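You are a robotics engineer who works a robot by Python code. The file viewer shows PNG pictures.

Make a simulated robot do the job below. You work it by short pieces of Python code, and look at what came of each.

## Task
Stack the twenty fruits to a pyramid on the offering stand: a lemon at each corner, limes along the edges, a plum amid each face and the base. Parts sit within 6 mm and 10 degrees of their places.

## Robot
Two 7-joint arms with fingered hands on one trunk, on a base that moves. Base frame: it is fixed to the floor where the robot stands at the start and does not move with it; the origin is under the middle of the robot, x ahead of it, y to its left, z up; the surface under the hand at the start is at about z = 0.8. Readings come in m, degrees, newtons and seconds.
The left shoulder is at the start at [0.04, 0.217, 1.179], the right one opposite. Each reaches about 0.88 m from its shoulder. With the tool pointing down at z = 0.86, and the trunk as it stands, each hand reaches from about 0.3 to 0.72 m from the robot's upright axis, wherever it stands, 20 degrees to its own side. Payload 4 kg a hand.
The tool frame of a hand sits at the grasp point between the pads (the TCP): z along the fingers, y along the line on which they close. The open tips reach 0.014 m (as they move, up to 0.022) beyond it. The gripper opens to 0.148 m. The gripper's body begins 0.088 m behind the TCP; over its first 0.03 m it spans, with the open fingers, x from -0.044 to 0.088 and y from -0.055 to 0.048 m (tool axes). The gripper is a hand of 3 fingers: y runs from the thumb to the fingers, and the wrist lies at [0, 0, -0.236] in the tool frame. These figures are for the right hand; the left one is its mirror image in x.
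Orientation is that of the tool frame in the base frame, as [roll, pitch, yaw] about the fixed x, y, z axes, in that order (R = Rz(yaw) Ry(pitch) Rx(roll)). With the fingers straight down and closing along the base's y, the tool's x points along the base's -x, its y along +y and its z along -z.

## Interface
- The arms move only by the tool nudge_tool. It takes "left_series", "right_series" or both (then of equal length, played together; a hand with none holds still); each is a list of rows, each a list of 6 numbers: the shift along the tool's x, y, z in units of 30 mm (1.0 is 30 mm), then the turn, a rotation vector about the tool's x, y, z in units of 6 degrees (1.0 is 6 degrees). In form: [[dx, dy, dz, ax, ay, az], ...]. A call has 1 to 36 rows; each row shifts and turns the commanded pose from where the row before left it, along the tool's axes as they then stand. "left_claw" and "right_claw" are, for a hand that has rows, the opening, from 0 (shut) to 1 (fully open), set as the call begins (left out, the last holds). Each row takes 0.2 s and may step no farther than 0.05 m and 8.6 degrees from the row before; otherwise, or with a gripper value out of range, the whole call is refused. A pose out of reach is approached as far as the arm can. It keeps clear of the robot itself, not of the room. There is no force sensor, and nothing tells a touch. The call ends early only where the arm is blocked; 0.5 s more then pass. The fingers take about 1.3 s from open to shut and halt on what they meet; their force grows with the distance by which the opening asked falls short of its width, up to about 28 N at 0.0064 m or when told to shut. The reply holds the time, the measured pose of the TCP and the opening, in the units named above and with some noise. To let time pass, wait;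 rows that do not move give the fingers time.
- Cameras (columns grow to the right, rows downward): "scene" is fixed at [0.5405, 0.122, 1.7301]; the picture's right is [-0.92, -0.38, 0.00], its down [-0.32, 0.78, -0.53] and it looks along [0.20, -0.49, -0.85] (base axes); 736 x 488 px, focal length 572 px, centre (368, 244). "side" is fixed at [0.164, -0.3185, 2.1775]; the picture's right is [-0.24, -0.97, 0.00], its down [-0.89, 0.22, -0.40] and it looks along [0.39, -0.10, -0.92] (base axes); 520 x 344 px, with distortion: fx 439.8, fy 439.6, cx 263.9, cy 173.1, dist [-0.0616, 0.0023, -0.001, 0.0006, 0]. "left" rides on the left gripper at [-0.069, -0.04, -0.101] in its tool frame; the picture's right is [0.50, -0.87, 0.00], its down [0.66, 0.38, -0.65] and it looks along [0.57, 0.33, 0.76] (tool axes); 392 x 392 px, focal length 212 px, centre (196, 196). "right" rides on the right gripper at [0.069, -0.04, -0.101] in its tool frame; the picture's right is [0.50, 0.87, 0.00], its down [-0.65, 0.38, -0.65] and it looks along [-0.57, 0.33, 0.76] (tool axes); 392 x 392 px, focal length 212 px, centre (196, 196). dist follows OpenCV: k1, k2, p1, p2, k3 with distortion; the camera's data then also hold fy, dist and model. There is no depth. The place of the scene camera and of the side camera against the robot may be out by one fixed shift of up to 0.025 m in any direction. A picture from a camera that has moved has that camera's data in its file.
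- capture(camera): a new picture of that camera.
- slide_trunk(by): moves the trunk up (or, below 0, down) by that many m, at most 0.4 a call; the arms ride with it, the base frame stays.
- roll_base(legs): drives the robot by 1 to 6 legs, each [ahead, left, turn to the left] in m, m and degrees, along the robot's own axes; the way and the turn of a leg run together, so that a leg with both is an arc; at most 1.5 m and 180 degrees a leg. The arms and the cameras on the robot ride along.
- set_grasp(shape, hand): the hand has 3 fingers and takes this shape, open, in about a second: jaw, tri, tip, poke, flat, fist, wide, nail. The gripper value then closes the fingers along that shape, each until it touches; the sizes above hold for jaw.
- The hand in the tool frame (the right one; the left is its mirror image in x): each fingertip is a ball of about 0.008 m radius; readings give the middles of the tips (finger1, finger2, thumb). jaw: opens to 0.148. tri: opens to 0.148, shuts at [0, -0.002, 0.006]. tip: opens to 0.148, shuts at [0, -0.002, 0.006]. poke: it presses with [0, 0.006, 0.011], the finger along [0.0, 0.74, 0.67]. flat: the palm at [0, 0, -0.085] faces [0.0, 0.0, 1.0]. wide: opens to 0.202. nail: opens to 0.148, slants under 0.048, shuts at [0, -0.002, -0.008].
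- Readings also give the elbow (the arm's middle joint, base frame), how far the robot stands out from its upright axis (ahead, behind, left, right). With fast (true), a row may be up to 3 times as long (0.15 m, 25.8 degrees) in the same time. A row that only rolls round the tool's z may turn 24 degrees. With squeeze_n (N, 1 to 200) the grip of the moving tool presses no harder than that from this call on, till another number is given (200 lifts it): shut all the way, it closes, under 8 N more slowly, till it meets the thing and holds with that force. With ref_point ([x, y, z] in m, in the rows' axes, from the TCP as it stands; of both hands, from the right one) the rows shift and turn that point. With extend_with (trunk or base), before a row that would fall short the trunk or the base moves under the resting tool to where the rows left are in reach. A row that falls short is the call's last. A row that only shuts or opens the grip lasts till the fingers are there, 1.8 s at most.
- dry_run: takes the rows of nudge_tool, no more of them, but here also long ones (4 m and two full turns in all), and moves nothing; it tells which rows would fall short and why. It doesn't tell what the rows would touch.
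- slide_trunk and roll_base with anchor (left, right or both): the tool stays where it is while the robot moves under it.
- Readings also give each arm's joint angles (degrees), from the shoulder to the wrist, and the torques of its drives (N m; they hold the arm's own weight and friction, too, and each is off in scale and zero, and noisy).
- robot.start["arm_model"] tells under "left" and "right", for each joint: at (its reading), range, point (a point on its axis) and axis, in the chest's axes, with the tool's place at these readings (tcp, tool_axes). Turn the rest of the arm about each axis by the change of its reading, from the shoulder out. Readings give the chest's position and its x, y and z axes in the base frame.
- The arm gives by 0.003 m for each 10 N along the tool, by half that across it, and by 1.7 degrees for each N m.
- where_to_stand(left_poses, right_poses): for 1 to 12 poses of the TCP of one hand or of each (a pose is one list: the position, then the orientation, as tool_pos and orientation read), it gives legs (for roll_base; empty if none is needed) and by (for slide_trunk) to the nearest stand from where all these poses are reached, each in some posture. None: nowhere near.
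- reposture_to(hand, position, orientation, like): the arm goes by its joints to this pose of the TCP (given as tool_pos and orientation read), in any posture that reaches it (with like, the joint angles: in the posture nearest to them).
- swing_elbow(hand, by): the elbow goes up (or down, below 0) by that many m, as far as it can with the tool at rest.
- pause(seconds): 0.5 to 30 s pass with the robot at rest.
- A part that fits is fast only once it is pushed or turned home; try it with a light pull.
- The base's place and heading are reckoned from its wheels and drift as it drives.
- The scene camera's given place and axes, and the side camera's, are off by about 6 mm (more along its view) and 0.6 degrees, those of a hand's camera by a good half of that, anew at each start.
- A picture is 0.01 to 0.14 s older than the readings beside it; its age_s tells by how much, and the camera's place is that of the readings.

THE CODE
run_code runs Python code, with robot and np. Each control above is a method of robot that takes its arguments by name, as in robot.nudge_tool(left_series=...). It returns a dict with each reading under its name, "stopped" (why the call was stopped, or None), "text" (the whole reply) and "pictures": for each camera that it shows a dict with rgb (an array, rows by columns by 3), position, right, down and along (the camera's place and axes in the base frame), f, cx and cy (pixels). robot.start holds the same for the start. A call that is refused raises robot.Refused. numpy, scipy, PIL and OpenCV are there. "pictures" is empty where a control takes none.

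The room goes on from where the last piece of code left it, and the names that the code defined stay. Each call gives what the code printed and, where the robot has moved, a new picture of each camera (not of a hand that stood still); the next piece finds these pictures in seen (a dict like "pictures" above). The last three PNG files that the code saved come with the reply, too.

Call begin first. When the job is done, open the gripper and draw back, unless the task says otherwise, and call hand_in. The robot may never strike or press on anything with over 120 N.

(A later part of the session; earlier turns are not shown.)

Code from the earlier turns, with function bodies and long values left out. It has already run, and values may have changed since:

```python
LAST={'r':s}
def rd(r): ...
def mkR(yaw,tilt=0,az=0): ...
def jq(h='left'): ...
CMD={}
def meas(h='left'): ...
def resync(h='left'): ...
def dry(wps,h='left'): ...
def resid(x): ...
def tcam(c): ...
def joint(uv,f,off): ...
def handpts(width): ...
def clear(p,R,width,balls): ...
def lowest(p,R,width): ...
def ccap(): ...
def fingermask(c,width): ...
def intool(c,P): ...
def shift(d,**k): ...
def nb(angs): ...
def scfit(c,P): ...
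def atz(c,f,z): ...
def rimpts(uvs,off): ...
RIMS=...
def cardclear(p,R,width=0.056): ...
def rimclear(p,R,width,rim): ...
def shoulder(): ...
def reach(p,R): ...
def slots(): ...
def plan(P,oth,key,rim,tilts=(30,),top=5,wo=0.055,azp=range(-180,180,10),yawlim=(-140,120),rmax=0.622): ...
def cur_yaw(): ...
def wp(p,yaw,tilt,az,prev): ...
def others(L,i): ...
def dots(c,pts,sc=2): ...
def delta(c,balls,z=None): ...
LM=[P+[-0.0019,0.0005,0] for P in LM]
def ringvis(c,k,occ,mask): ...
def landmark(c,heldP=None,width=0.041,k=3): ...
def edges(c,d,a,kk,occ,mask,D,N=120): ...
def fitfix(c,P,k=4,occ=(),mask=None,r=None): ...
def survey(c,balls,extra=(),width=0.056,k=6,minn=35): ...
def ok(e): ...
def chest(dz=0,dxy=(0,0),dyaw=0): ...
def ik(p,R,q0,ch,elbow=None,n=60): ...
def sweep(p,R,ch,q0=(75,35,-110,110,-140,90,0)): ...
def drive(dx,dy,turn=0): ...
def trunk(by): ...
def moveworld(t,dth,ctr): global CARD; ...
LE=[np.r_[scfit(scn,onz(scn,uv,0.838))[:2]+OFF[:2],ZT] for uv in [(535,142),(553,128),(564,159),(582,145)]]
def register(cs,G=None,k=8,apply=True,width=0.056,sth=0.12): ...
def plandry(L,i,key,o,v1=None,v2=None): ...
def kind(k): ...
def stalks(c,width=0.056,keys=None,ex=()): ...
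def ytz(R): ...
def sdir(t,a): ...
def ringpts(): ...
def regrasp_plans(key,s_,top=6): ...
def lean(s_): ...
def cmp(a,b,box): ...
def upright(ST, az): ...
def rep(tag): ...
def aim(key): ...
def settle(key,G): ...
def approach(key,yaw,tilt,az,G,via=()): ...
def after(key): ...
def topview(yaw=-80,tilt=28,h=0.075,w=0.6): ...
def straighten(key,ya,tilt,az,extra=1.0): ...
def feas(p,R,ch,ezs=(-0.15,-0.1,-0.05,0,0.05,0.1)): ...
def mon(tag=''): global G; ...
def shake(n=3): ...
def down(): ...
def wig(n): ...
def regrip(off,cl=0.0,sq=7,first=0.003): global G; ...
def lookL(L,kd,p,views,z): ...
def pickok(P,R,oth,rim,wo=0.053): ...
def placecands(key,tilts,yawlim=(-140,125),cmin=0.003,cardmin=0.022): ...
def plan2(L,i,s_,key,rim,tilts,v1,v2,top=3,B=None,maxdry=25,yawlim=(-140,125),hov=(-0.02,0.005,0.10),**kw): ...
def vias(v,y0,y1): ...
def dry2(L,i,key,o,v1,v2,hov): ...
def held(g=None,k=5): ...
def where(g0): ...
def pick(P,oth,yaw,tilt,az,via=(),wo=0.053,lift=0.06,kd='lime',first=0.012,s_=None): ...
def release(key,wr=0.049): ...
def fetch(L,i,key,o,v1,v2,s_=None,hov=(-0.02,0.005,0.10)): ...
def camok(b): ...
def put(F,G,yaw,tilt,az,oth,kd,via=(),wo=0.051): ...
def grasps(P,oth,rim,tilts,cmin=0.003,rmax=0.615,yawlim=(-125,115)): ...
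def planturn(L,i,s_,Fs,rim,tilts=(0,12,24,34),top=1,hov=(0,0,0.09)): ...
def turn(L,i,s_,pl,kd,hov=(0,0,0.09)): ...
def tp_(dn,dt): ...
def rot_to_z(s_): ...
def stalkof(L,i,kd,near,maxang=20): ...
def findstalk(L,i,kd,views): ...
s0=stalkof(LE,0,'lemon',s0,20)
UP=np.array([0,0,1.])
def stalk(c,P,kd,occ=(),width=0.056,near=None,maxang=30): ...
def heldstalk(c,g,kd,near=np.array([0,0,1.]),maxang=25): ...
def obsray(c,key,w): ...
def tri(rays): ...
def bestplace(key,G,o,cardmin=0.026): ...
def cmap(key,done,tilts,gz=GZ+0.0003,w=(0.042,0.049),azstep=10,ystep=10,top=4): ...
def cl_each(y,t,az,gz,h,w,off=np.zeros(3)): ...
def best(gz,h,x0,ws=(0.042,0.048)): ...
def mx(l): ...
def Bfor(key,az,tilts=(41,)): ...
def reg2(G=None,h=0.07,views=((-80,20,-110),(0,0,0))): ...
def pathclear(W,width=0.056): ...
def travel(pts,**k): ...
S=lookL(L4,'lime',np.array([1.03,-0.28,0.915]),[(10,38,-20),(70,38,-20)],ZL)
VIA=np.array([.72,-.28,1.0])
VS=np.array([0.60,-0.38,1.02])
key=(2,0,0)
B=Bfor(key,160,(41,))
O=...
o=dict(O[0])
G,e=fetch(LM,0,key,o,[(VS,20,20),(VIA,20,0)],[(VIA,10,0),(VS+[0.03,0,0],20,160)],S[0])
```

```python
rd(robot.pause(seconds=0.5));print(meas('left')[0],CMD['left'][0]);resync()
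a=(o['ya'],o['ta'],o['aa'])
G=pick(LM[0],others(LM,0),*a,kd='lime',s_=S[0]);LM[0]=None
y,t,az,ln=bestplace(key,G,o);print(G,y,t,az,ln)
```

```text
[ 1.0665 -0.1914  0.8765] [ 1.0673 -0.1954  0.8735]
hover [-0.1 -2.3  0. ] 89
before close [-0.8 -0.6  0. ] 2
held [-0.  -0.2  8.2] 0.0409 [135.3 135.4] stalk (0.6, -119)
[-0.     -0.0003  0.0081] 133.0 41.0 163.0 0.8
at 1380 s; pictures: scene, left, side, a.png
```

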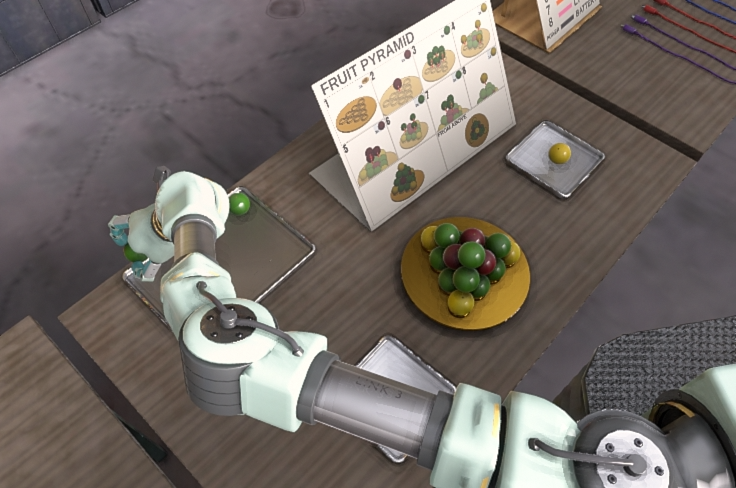

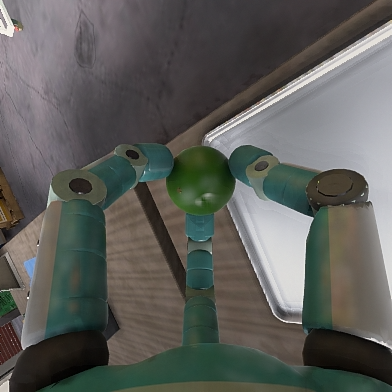

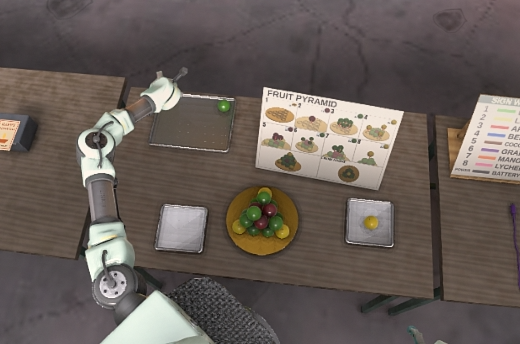

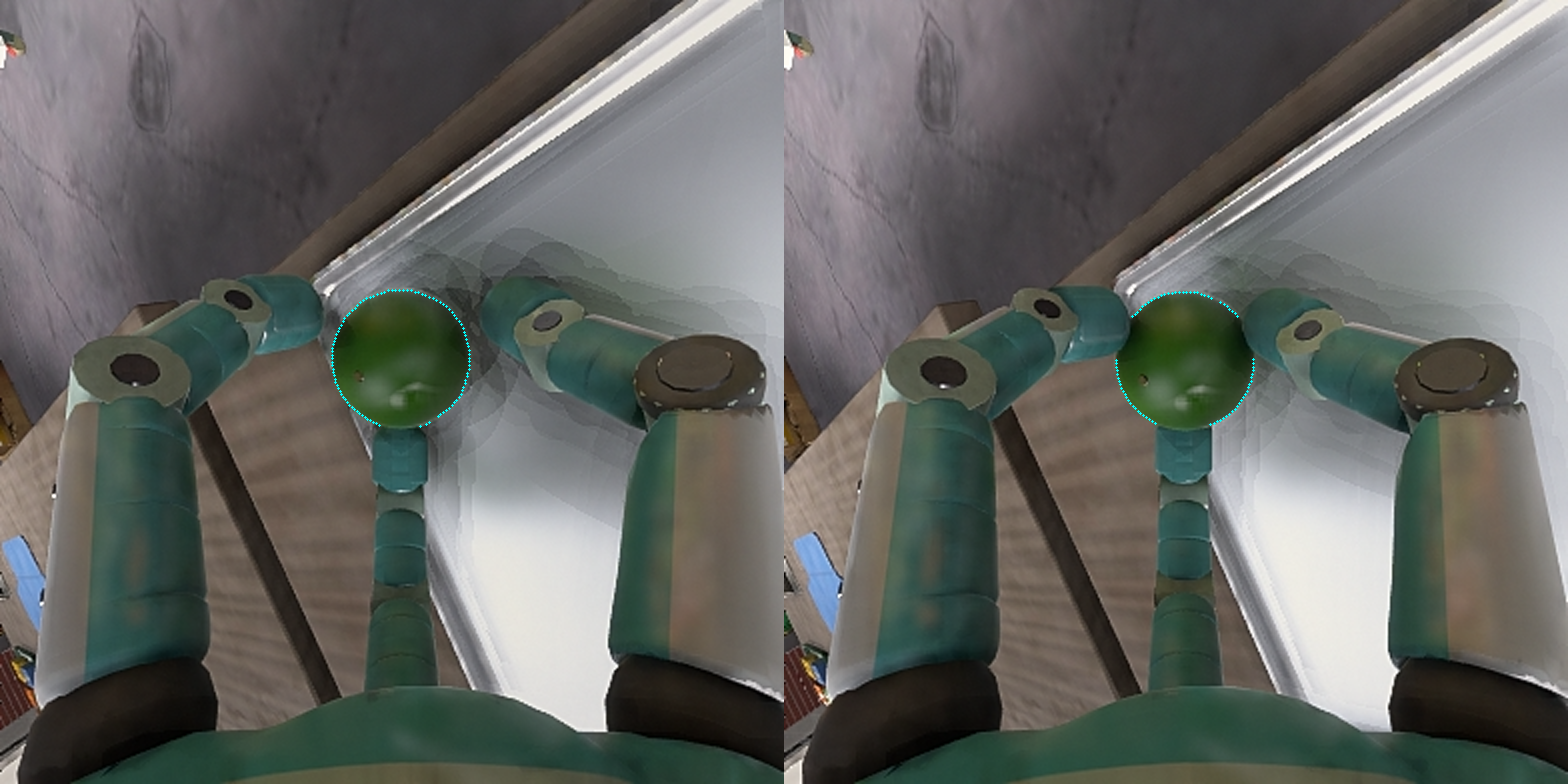

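```python
travel([(np.array([0.98,-0.22,0.93]),-10,30,0),(VIA,40,10,0),(VS+[0.03,0,0],100,20,160)],tol=0.01);rd(robot.pause(seconds=0.5));print(LAST['err']);resync()
e=approach(key,y,t,az,G);print(ok(e))
```

```text
[-0.0008 -0.0018  0.0021]
clearance 6.0 card 0.069
high [-0.2 -0.6  8.8] [134.8 136.4] lm [-0.2 -0.7  0.3] 5
near [ 0.8 -1.2 -0.6] lm [-0.3 -1.1 -0. ] 5
 at [ 0.1 -0.6  0.1] lm [-0.  -0.5  0.2] 5 g [-0.3 -0.6  8.5] stalk (2.4, -65)
True
at 1393 s; pictures: scene, left, side, a.png
```

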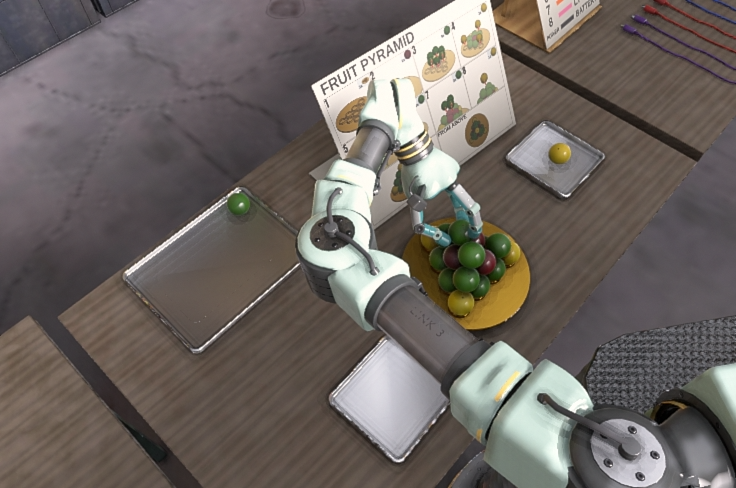

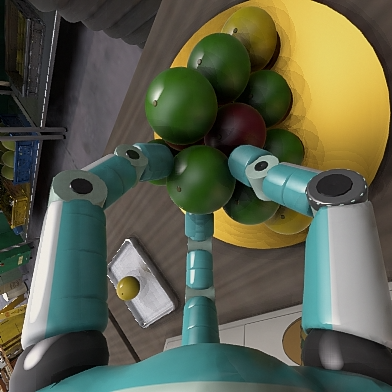

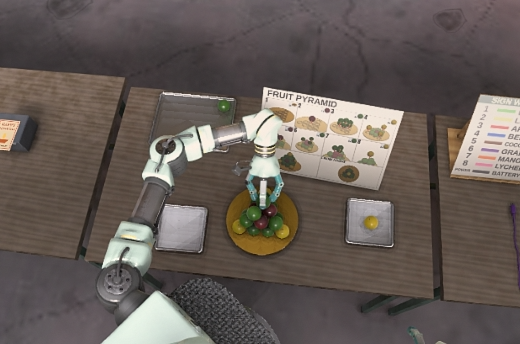

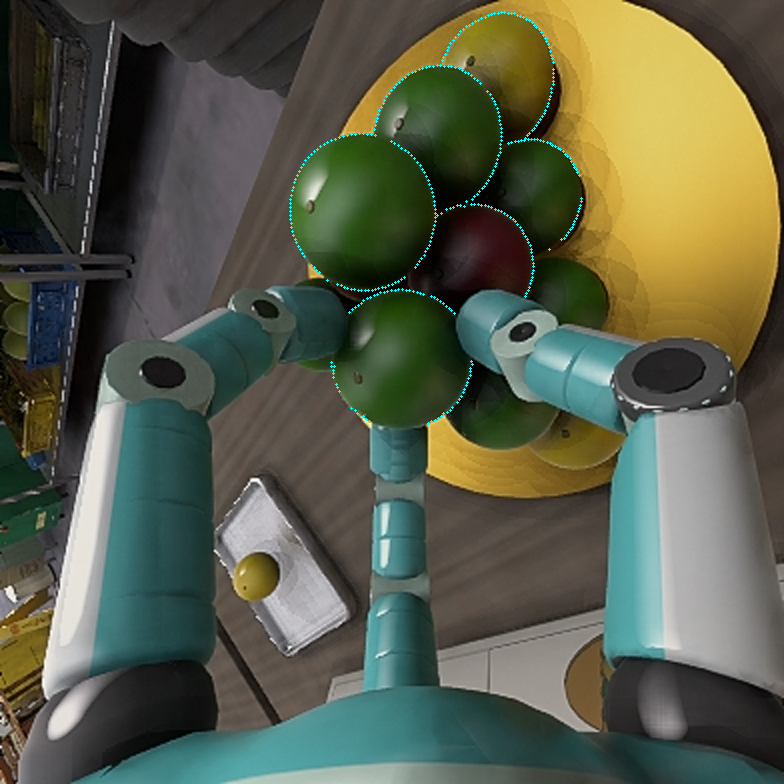

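```python
p,R=CMD['left'];print(dry([(p-R[:,2]*0.02,R),(p-R[:,2]*0.035+[0,0,0.035],R)])[:60])
release(key)
key=(2,1,1);B=Bfor(key,40,(42,))
VS2=np.array([0.63,-0.39,1.02])
O=plan2(LM,3,S[3],key,RIMS['lime'],None,[(VS2,25,160),(VIA,10,-30)],[(VIA,10,0),(VS+[-0.02,-0.02,0.01],30,40)],top=4,B=[b for b in B if camok(b)],yawlim=(-135,150))
```

```text
every row is in reach
left fingertips at the last pose, as n
released 0.0506 [0.2 0.4 0. ] [0.6 0.7 0.8]
after {(0, 2, 0): [0.2, 0.6], (0, 3, 0): [0.0, 0.3], (1, 1, 0): [0.5, 0.6], (1, 2, 2): [-0.4, -0.9], (1, 2, 0): [0.1, 0.2], (2, 1, 0): [0.1, -0.1], (2, 0, 0): [-0.2, -0.0]}
[   0.0057 -110.       42.       40.        0.1885] False
[ 0.0057 10.     42.     40.      0.1885] True
[  0.0057 130.      42.      40.       0.1885] True
2 place 2 combos 0 failed 
   {'ya': -78.8, 'ta': 40.2, 'aa': -53.8, 'ca': 2.9, 'yb': 10, 'tilt': 42, 'ab': 40, 'cb': 5.7, 'card': 0.189}
   {'ya': 41.2, 'ta': 40.2, 'aa': -53.8, 'ca': 2.9, 'yb': 130, 'tilt': 42, 'ab': 40, 'cb': 5.7, 'card': 0.189}
at 1398 s; pictures: scene, left, side, a.png
```

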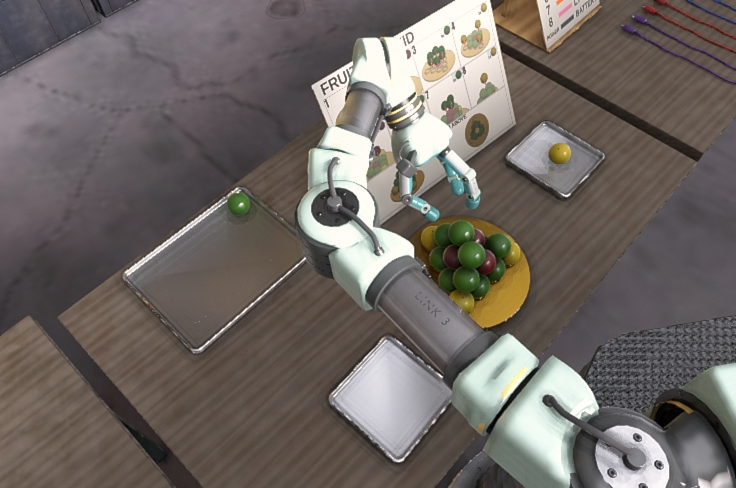

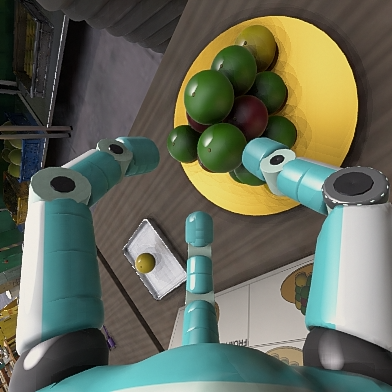

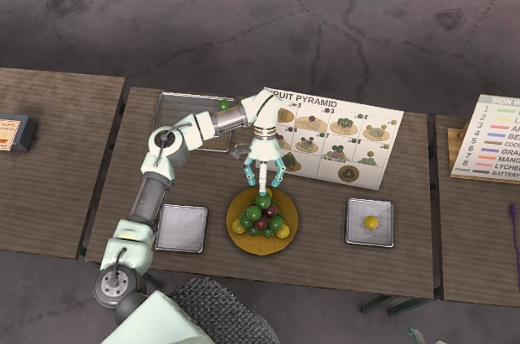

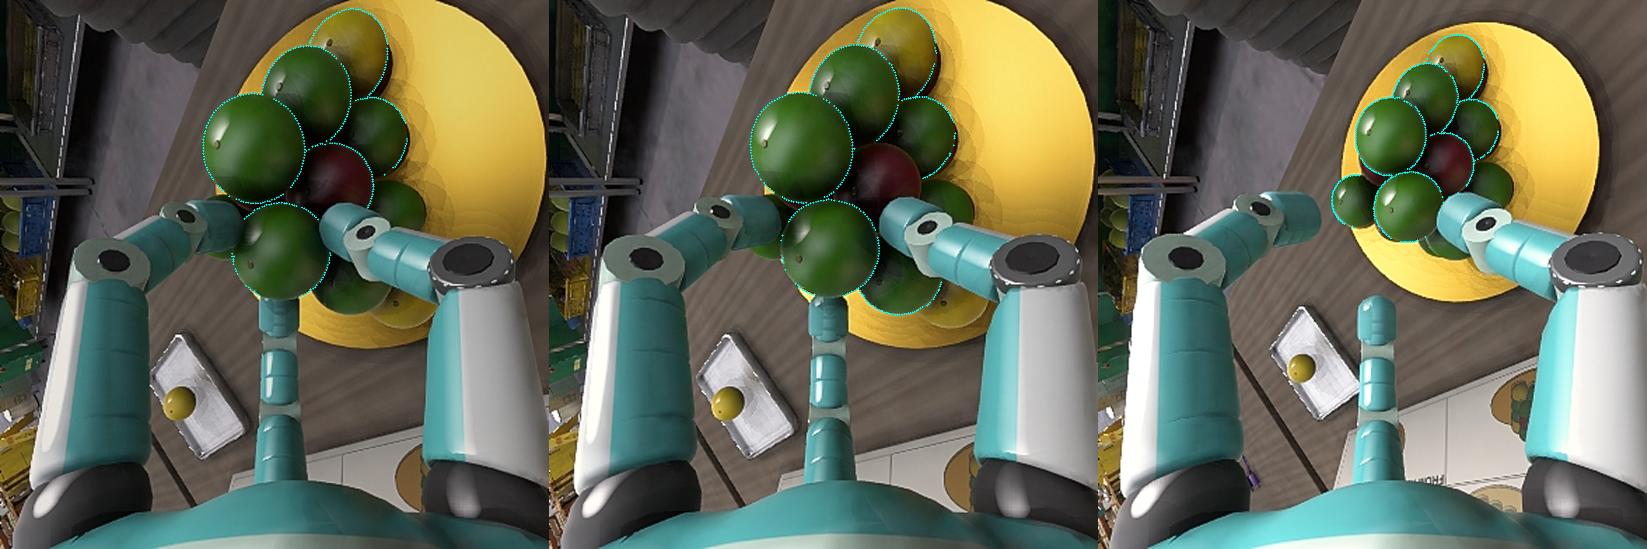

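```python
a=(-83,40,-53);o=dict(yb=10,tilt=42,ab=40)
travel([(VS2,100,25,160),(VIA,10,10,-30),(LM[3]+[-0.03,0.02,0.09],)+a],tol=0.01);rd(robot.pause(seconds=0.5));print(LAST['err']);resync()
print(pickok(LM[3],mkR(*a),[],RIMS['lime']))
G=pick(LM[3],[],*a,kd='lime',s_=UP);LM[3]=None
y,t,az,ln=bestplace(key,G,o);print(G,y,t,az,ln)
```

```text
[-0.0011 -0.0006 -0.0016]
0.004637210050947415
hover [-0.3  3.2  0. ] 79
before close [-0.6  0.1 -0.8] 0
held [-0.2  0.2  5.9] 0.0417 [133.5 133.6] stalk (2.0, -179)
[-0.0004  0.0001  0.0057] 10.0 42.0 40.0 2.3
at 1419 s; pictures: scene, left, side, a.png
```

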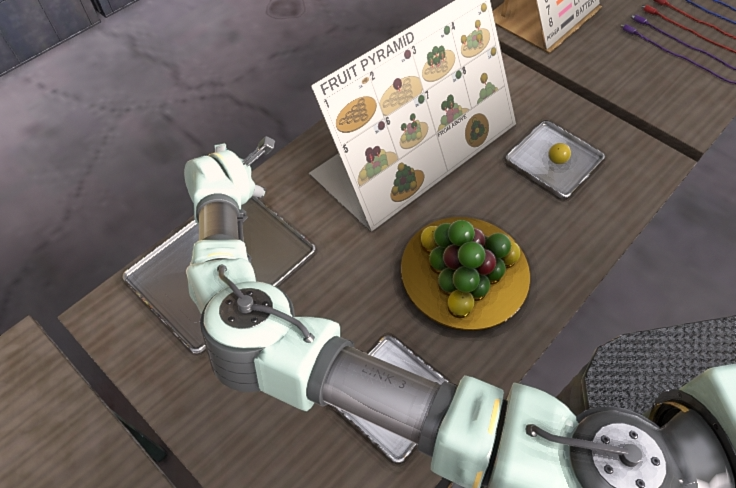

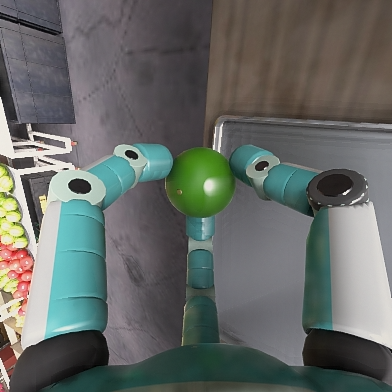

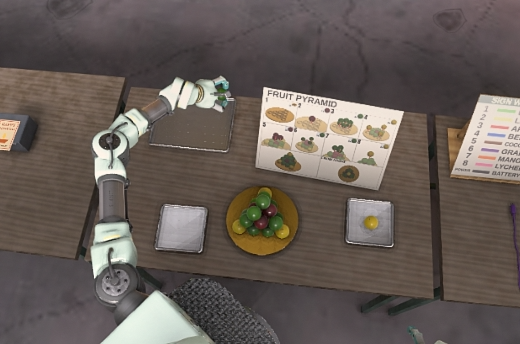

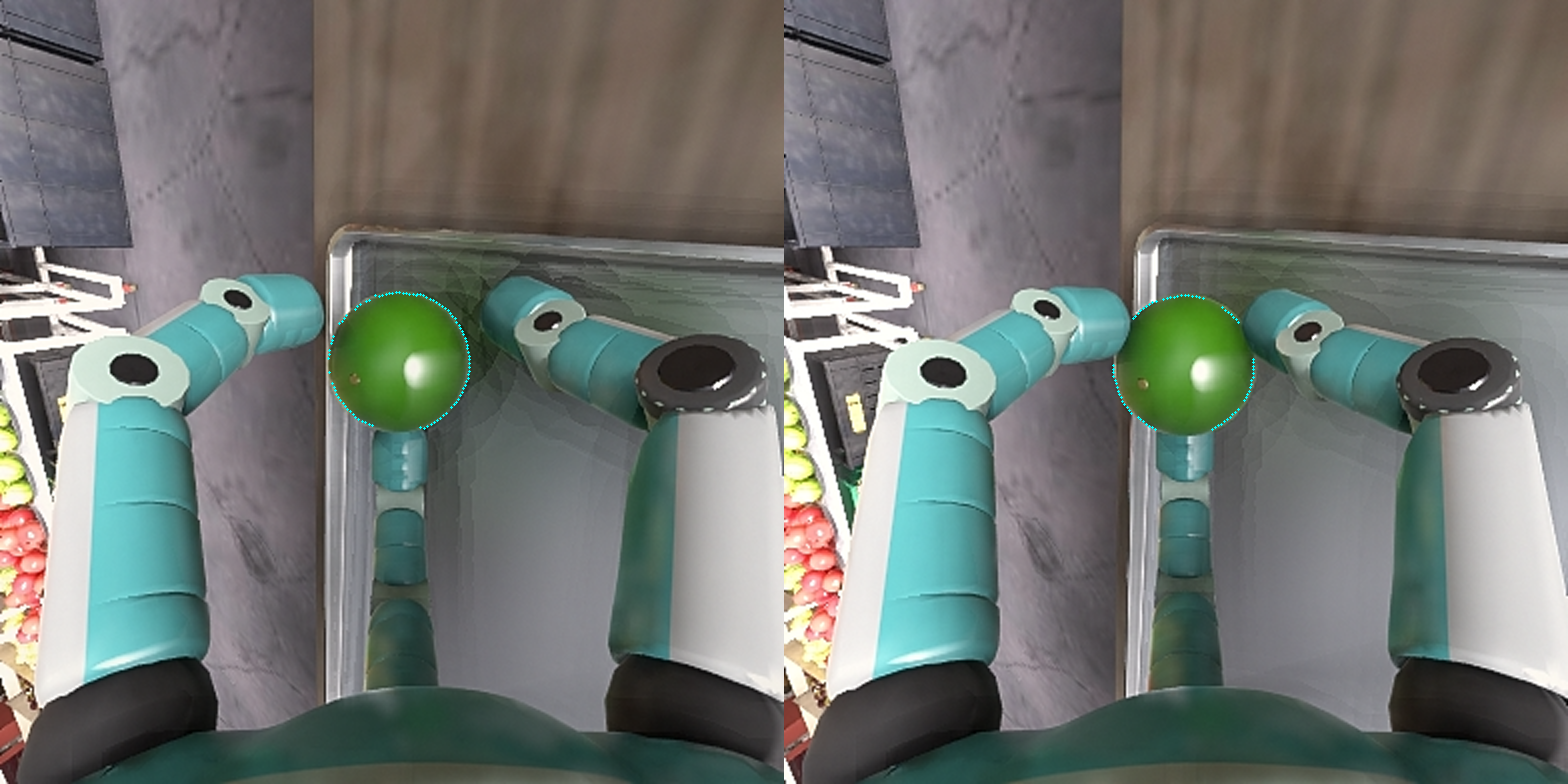

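```python
travel([(np.array([0.93,-0.31,0.94]),-60,30,-35),(VIA+[0,0,0.01],-20,10,0),(np.array([0.57,-0.43,1.03]),10,35,40)],tol=0.01);rd(robot.pause(seconds=0.5));print(LAST['err']);resync()
e=approach(key,10,43,40,G);print(ok(e))
```

```text
[ 0.0004 -0.0017 -0.0018]
clearance 3.9 card 0.187
high [-0.7 -0.4  5.5] [131.6 133.9] lm [-0.5  1.4  0.3] 5
near [-0.3  1.9  4.1] lm [-1.1  0.6 -0.2] 5
 at [ 0.7 -0.4  2.3] lm [0.7 0.6 0. ] 5 g [-0.8 -0.7  5.2] stalk (4.5, -134)
 at [0.8 0.4 0.6] lm [-0.5  1.2  0.1] 5 g [-0.8 -0.6  5.2] stalk (4.3, -135)
 at [ 0.4 -0.   0.4] lm [-0.5  1.2  0.1] 5 g [-0.8 -0.6  5.2] stalk (4.4, -134)
True
at 1432 s; pictures: scene, left, side, a.png
```

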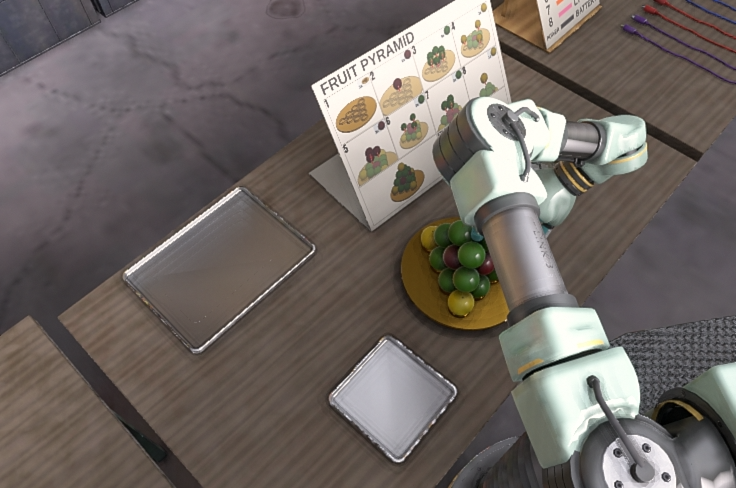

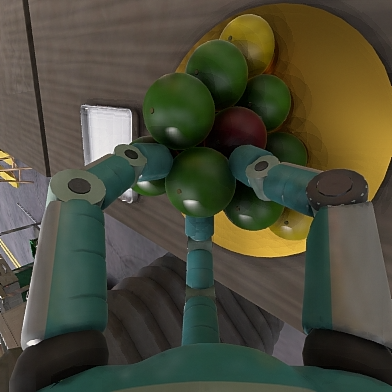

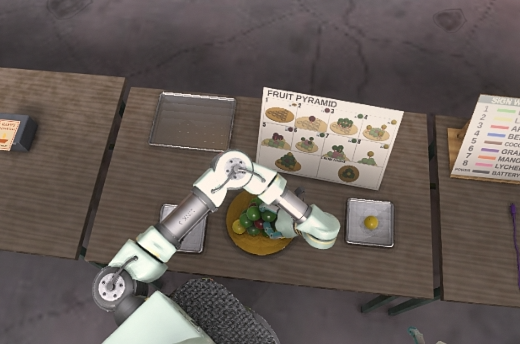

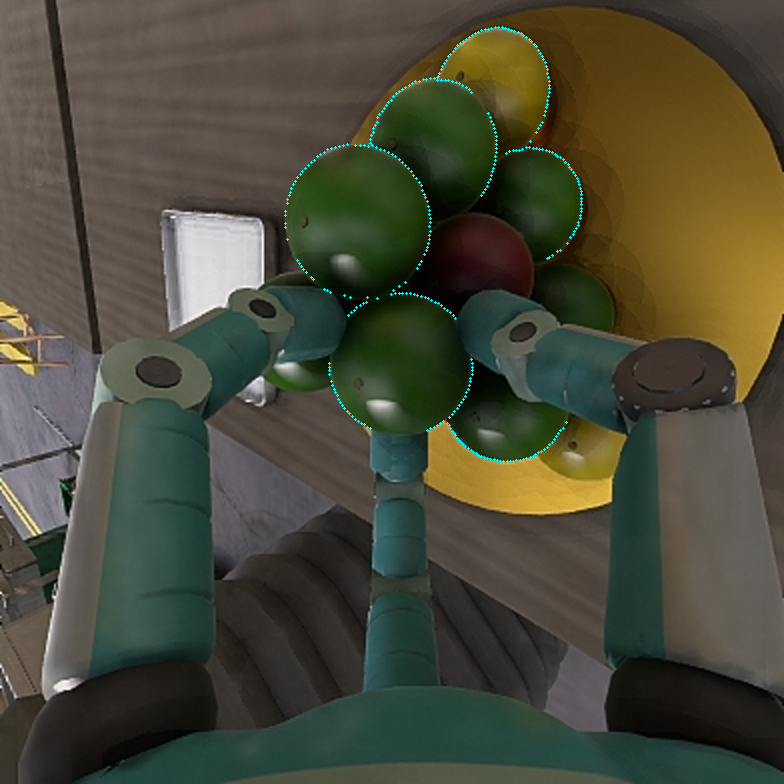

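```python
release(key)
travel([(np.array([0.56,-0.44,1.02]),0,25,40),(np.array([0.58,-0.42,1.02]),-50,0,0)])
c=topview(h=0.085,w=0.7,tilt=18)
```

```text
released 0.0513 [0.1 0.1 0. ] [ 0.3 -0.9  1.3]
after {(0, 1, 1): [0.1, -0.6], (0, 0, 0): [0.3, -0.1], (1, 1, 1): [0.1, -0.6], (1, 0, 0): [0.1, -0.2], (2, 1, 0): [-0.1, 0.9], (2, 0, 0): [-0.6, 0.1], (2, 1, 1): [0.1, 0.1]}
pos {(0, 1, 1): [0.5, 0.3], (0, 3, 3): [0.3, -0.2], (0, 0, 0): [0.6, 0.2], (1, 0, 0): [-0.4, 0.3], (1, 2, 2): [0.3, -0.1], (1, 2, 0): [-0.4, 0.2], (2, 1, 0): [-0.2, -0.2], (2, 0, 0): [0.0, 0.2], (2, 1, 1): [0.1, -0.1]} lm [-1.1 -0.6 -0. ]
stalks {(0, 1, 1): (1.7, 143, 0.013), (0, 3, 3): (4.8, -113, 0.091), (0, 0, 0): (6.8, 19, 0.069), (1, 0, 0): (5.4, 20, 0.012), (1, 2, 2): (2.6, 130, 0.029), (2, 1, 0): (3.6, 142, 0.033), (2, 0, 0): (1.2, 127, 0.034), (2, 1, 1): (4.7, -130, 0.041)}
at 1444 s; pictures: scene, left, side, a.png, b.png
```

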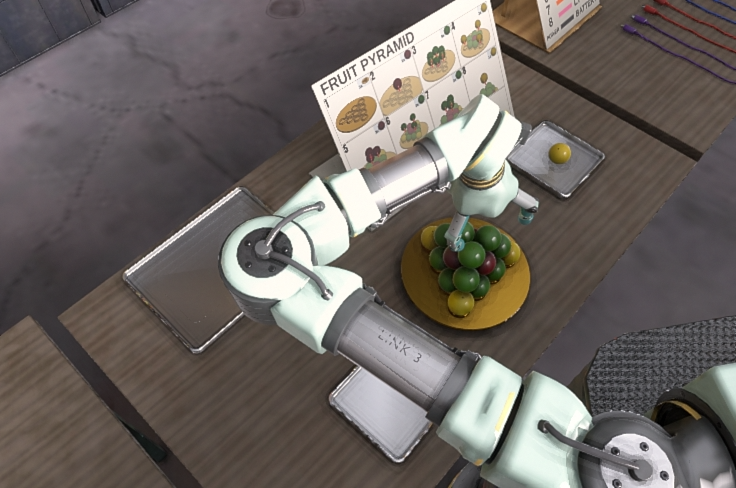

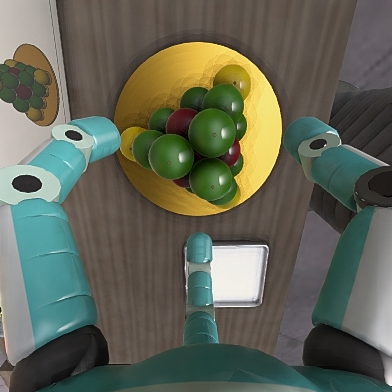

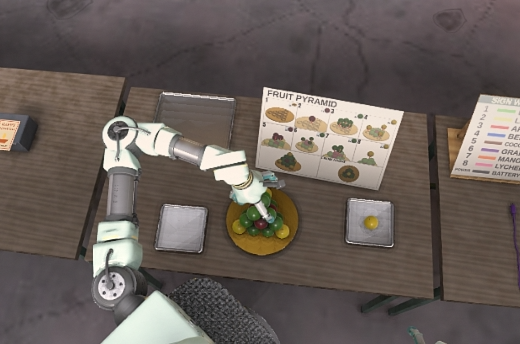

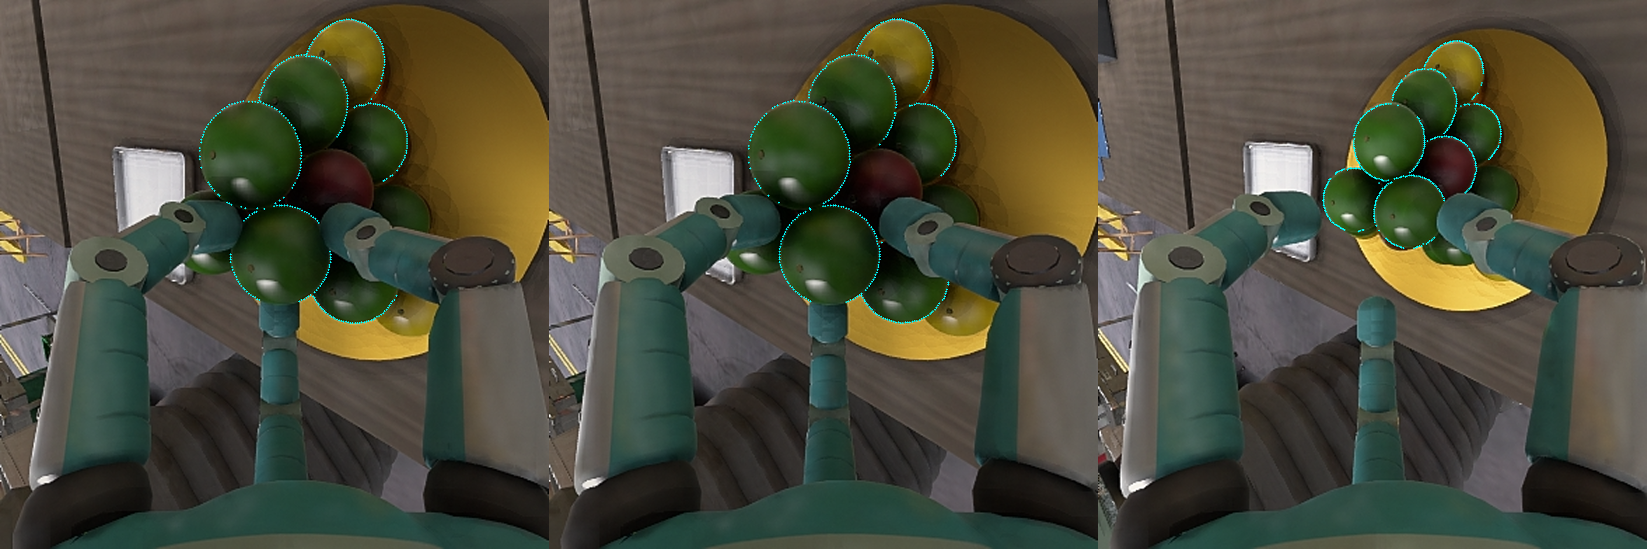

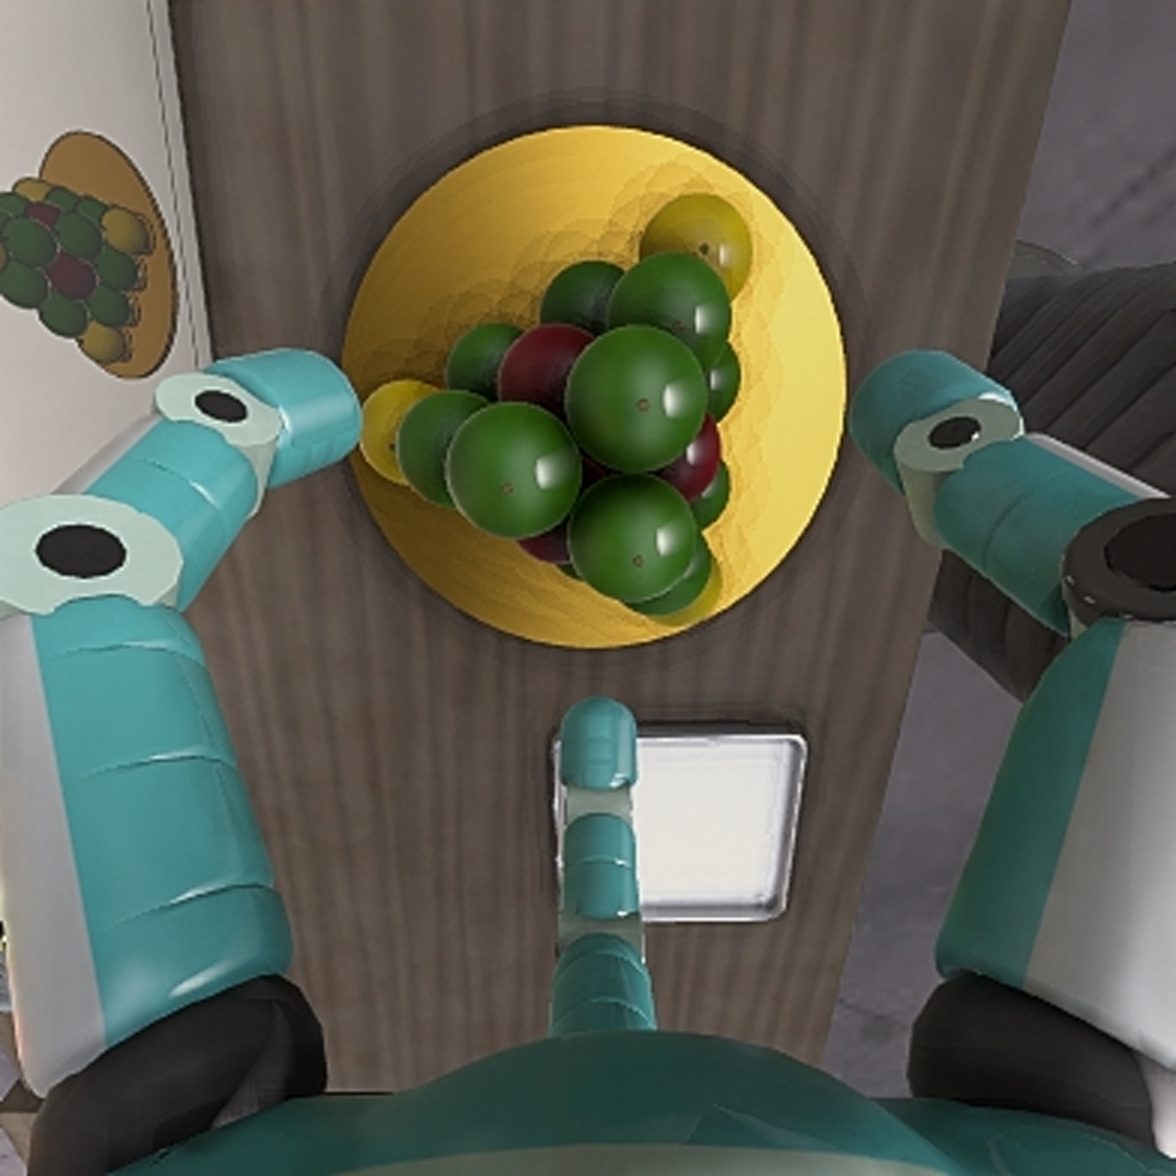

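```python
travel([(np.array([0.60,-0.40,1.06]),-50,0,0),(np.array([0.66,-0.34,1.06]),-30,0,0)],claw=0.38)
d=np.array([0.04,-0.322])-np.array(LAST['r']['robot x, y, heading'][:2])
p,R=CMD['left'];print([round(float(cardclear(p+np.r_[d*s,0],R)),3) for s in (0,0.5,1)])
drive(*d);print(LAST['r']['stopped'])
x=reg2(h=0.085,views=((-80,20,-110),(0,0,0)));print(LE,lean(s0))
```

```text
[0.215, 0.226, 0.245]
base [0.0358, -0.3239, -57.2] hand [ 0.5124 -0.5315  1.0612]
None
register 11 [-2.1 -0.6] 0.02 res mm [0.5 0.7 0.3 0.4 0.4 0.3 0.4 0.8 0.4 0.3 0.8]
[array([ 0.485 , -0.7528,  0.826 ]), None, None, None] (26.6, 49)
at 1459 s; pictures: scene, right, left, side, b.png
```

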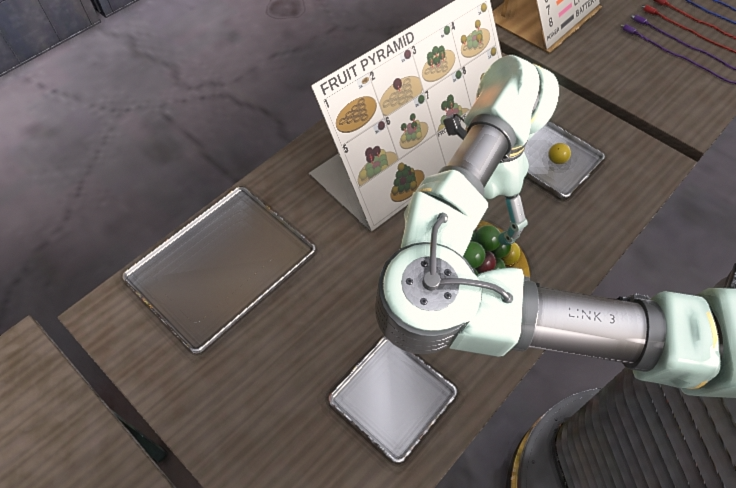

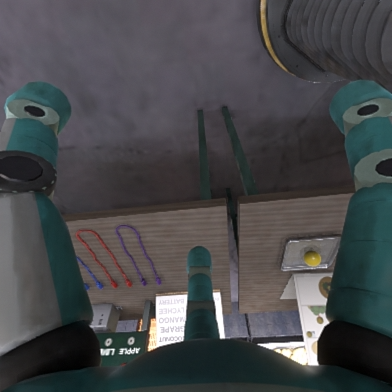

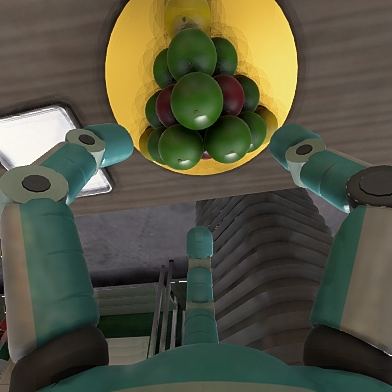

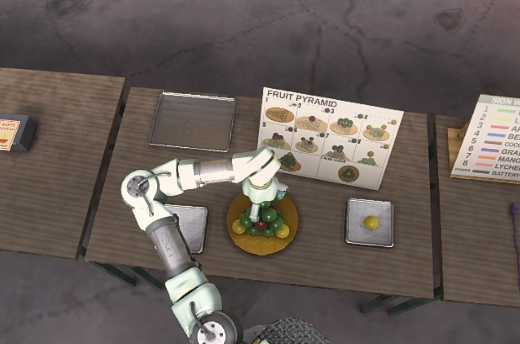

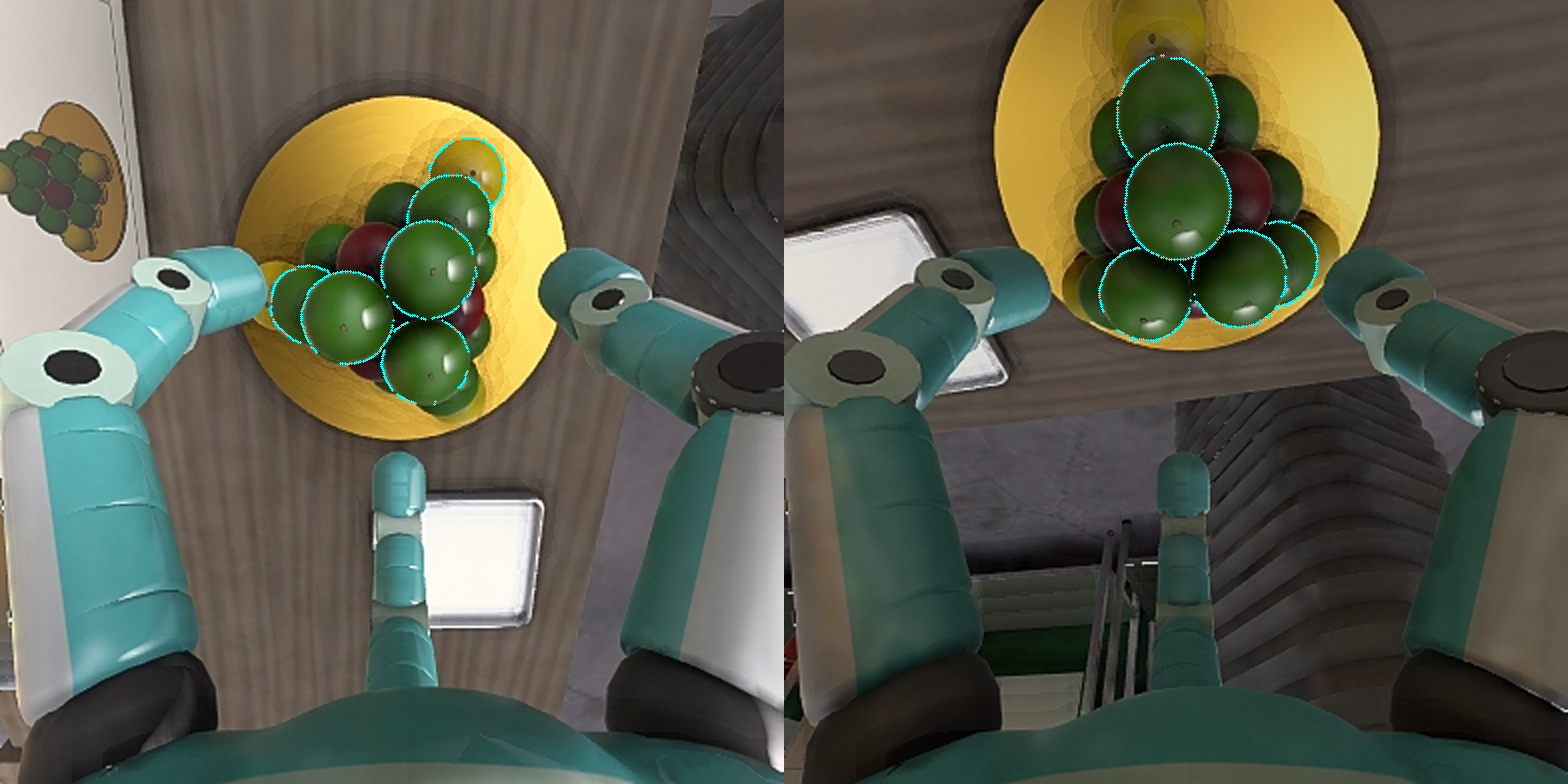

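```python
key=(3,0,0);VL=np.array([.50,-.60,1.02])
travel([(VL,-30,10,-120)],claw=0.38)
L1=[LE[0]];Sl=lookL(L1,'lemon',LE[0]+[0.0,0.0,0.08],[(-60,22,-120),(-100,25,-131)],0.826);LE[0]=L1[0]
print(LAST['r']['left_elbow'])
B=[b for b in placecands(key,[0]) if camok(b)];print(len(B),[(round(float(b[0])*1000,1),b[1]) for b in B[:30]])
O=plan2(LE,0,Sl[0],key,RIMS['lemon'],None,[],[(VL+[0,0,0.02],10,-120)],top=6,B=B,hov=(0,0,0.08))
```

```text
0 [ 0.485  -0.7534  0.826 ] [((25.8, 48), 0.094), ((25.8, 49), 0.09)]
[0.5682, -0.3912, 1.1348]
54 [(10.0, -140), (10.0, -135), (10.0, -130), (10.0, -125), (10.0, -120), (10.0, -115), (10.0, -110), (10.0, -105), (10.0, -100), (10.0, -95), (10.0, -90), (10.0, -85), (10.0, -80), (10.0, -75), (10.0, -25), (10.0, -20), (10.0, -15), (10.0, -10), (10.0, -5), (10.0, 0), (10.0, 5), (10.0, 10), (10.0, 15), (10.0, 20), (10.0, 25), (10.0, 30), (10.0, 35), (10.0, 40), (10.0, 45), (10.0, 95)]
54 place 162 combos 0 failed 
   {'ya': -45.0, 'ta': 25.8, 'aa': -131.9, 'ca': 6.0, 'yb': -5, 'tilt': 0, 'ab': 0, 'cb': 10.0, 'card': 0.193}
   {'ya': -45.0, 'ta': 25.8, 'aa': -131.9, 'ca': 6.0, 'yb': 5, 'tilt': 0, 'ab': 0, 'cb': 10.0, 'card': 0.192}
   {'ya': -45.0, 'ta': 25.8, 'aa': -131.9, 'ca': 6.0, 'yb': -15, 'tilt': 0, 'ab': 0, 'cb': 10.0, 'card': 0.195}
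   {'ya': -45.0, 'ta': 25.8, 'aa': -131.9, 'ca': 6.0, 'yb': 15, 'tilt': 0, 'ab': 0, 'cb': 10.0, 'card': 0.193}
   {'ya': -45.0, 'ta': 25.8, 'aa': -131.9, 'ca': 6.0, 'yb': -25, 'tilt': 0, 'ab': 0, 'cb': 10.0, 'card': 0.194}
   {'ya': 70.0, 'ta': 25.8, 'aa': -131.9, 'ca': 6.0, 'yb': 0, 'tilt': 0, 'ab': 0, 'cb': 10.0, 'card': 0.192}
at 1468 s; pictures: scene, left, side, a.png
```

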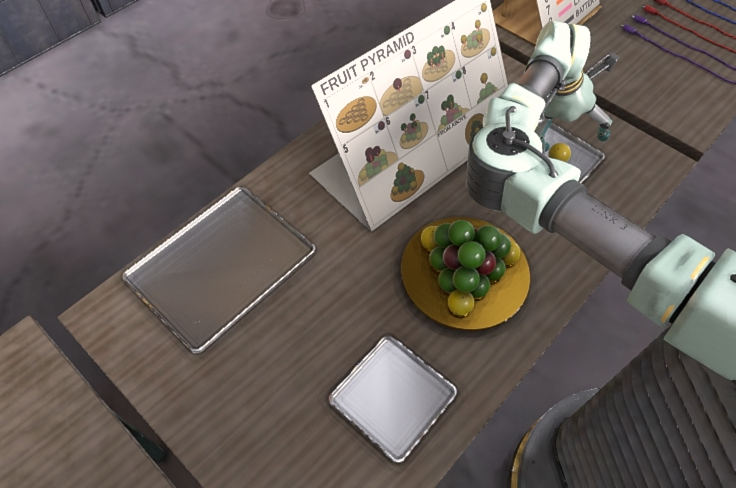

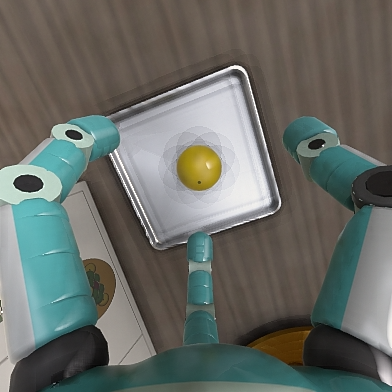

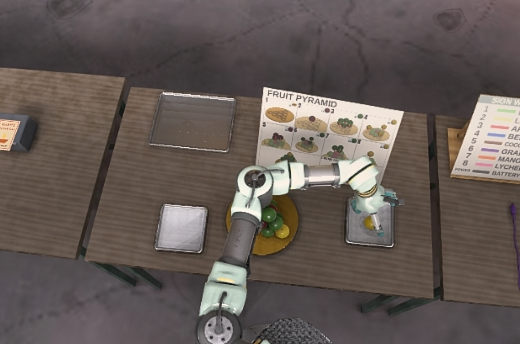

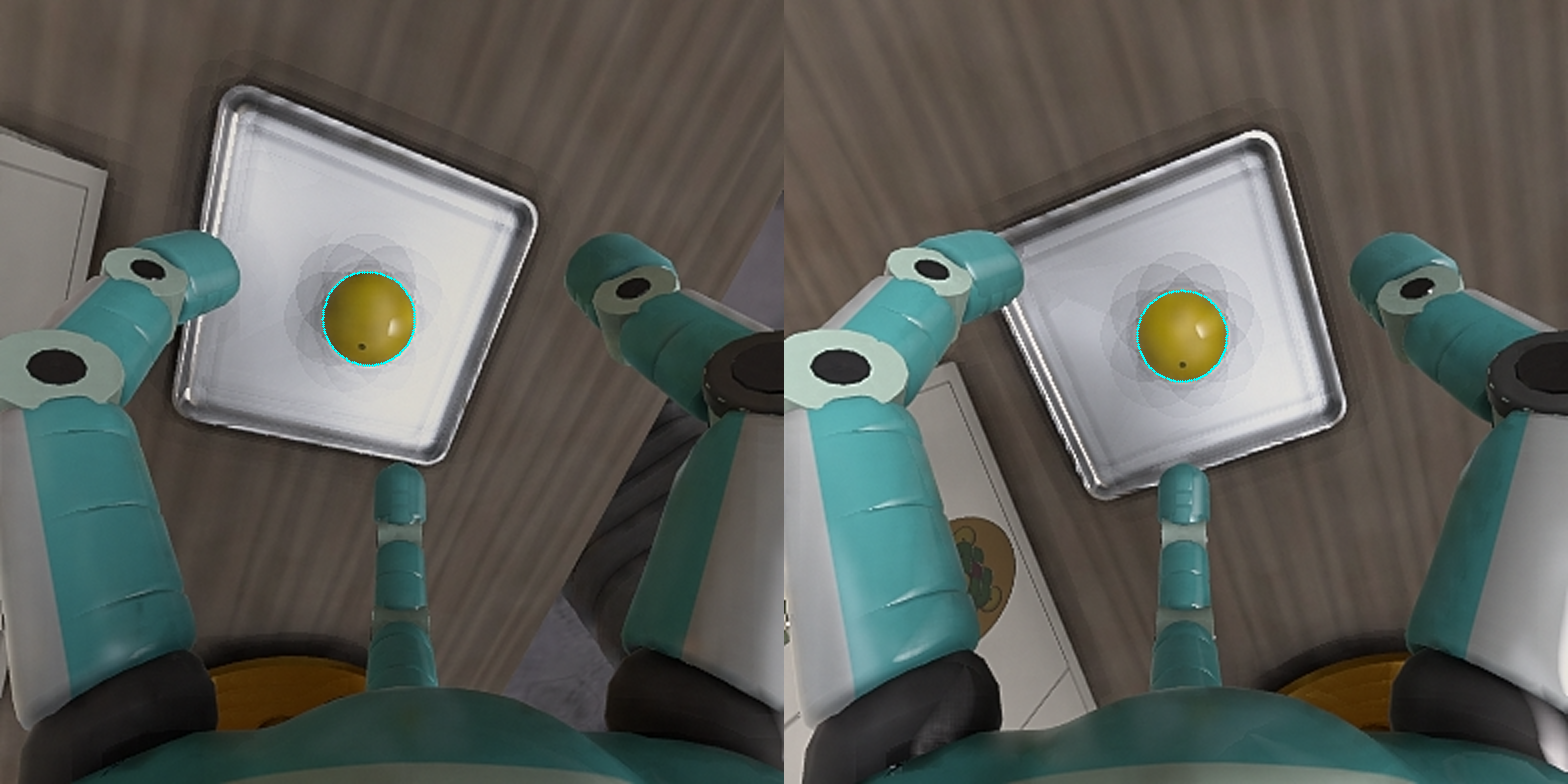

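```python
o=O[0];a=(o['ya'],o['ta'],o['aa'])
travel([(LE[0]+[0.01,0.01,0.07],)+a],claw=0.38);print(LAST['r']['left_elbow'])
r=rd(robot.swing_elbow(hand='left',by=0.04));rd(robot.pause(seconds=0.5));resync();print(LAST['r']['left_elbow'],jq())
G=pick(LE[0],[],*a,kd='lemon',s_=Sl[0]);LE[0]=None;print(LAST['r']['left_elbow'])
y,t,az,ln=bestplace(key,G,o);print(G,y,t,az,ln)
```

```text
[0.57, -0.3838, 1.1238]
[0.5684, -0.3862, 1.1606] [86.1, 37.9, -96.9, 78.9, -94.3, 69.4, -61.5]
hover [ 0.9 -2.   0. ] 87
before close [0.6 0.4 0.3] 1
held [-0.6 -0.   8.8] 0.0405 [135.1 136.1] stalk (24.1, 41)
[0.5703, -0.3958, 1.1697]
[-0.0005 -0.      0.0089] 4.0 4.0 -3.0 1.6
at 1481 s; pictures: scene, left, side, a.png
```

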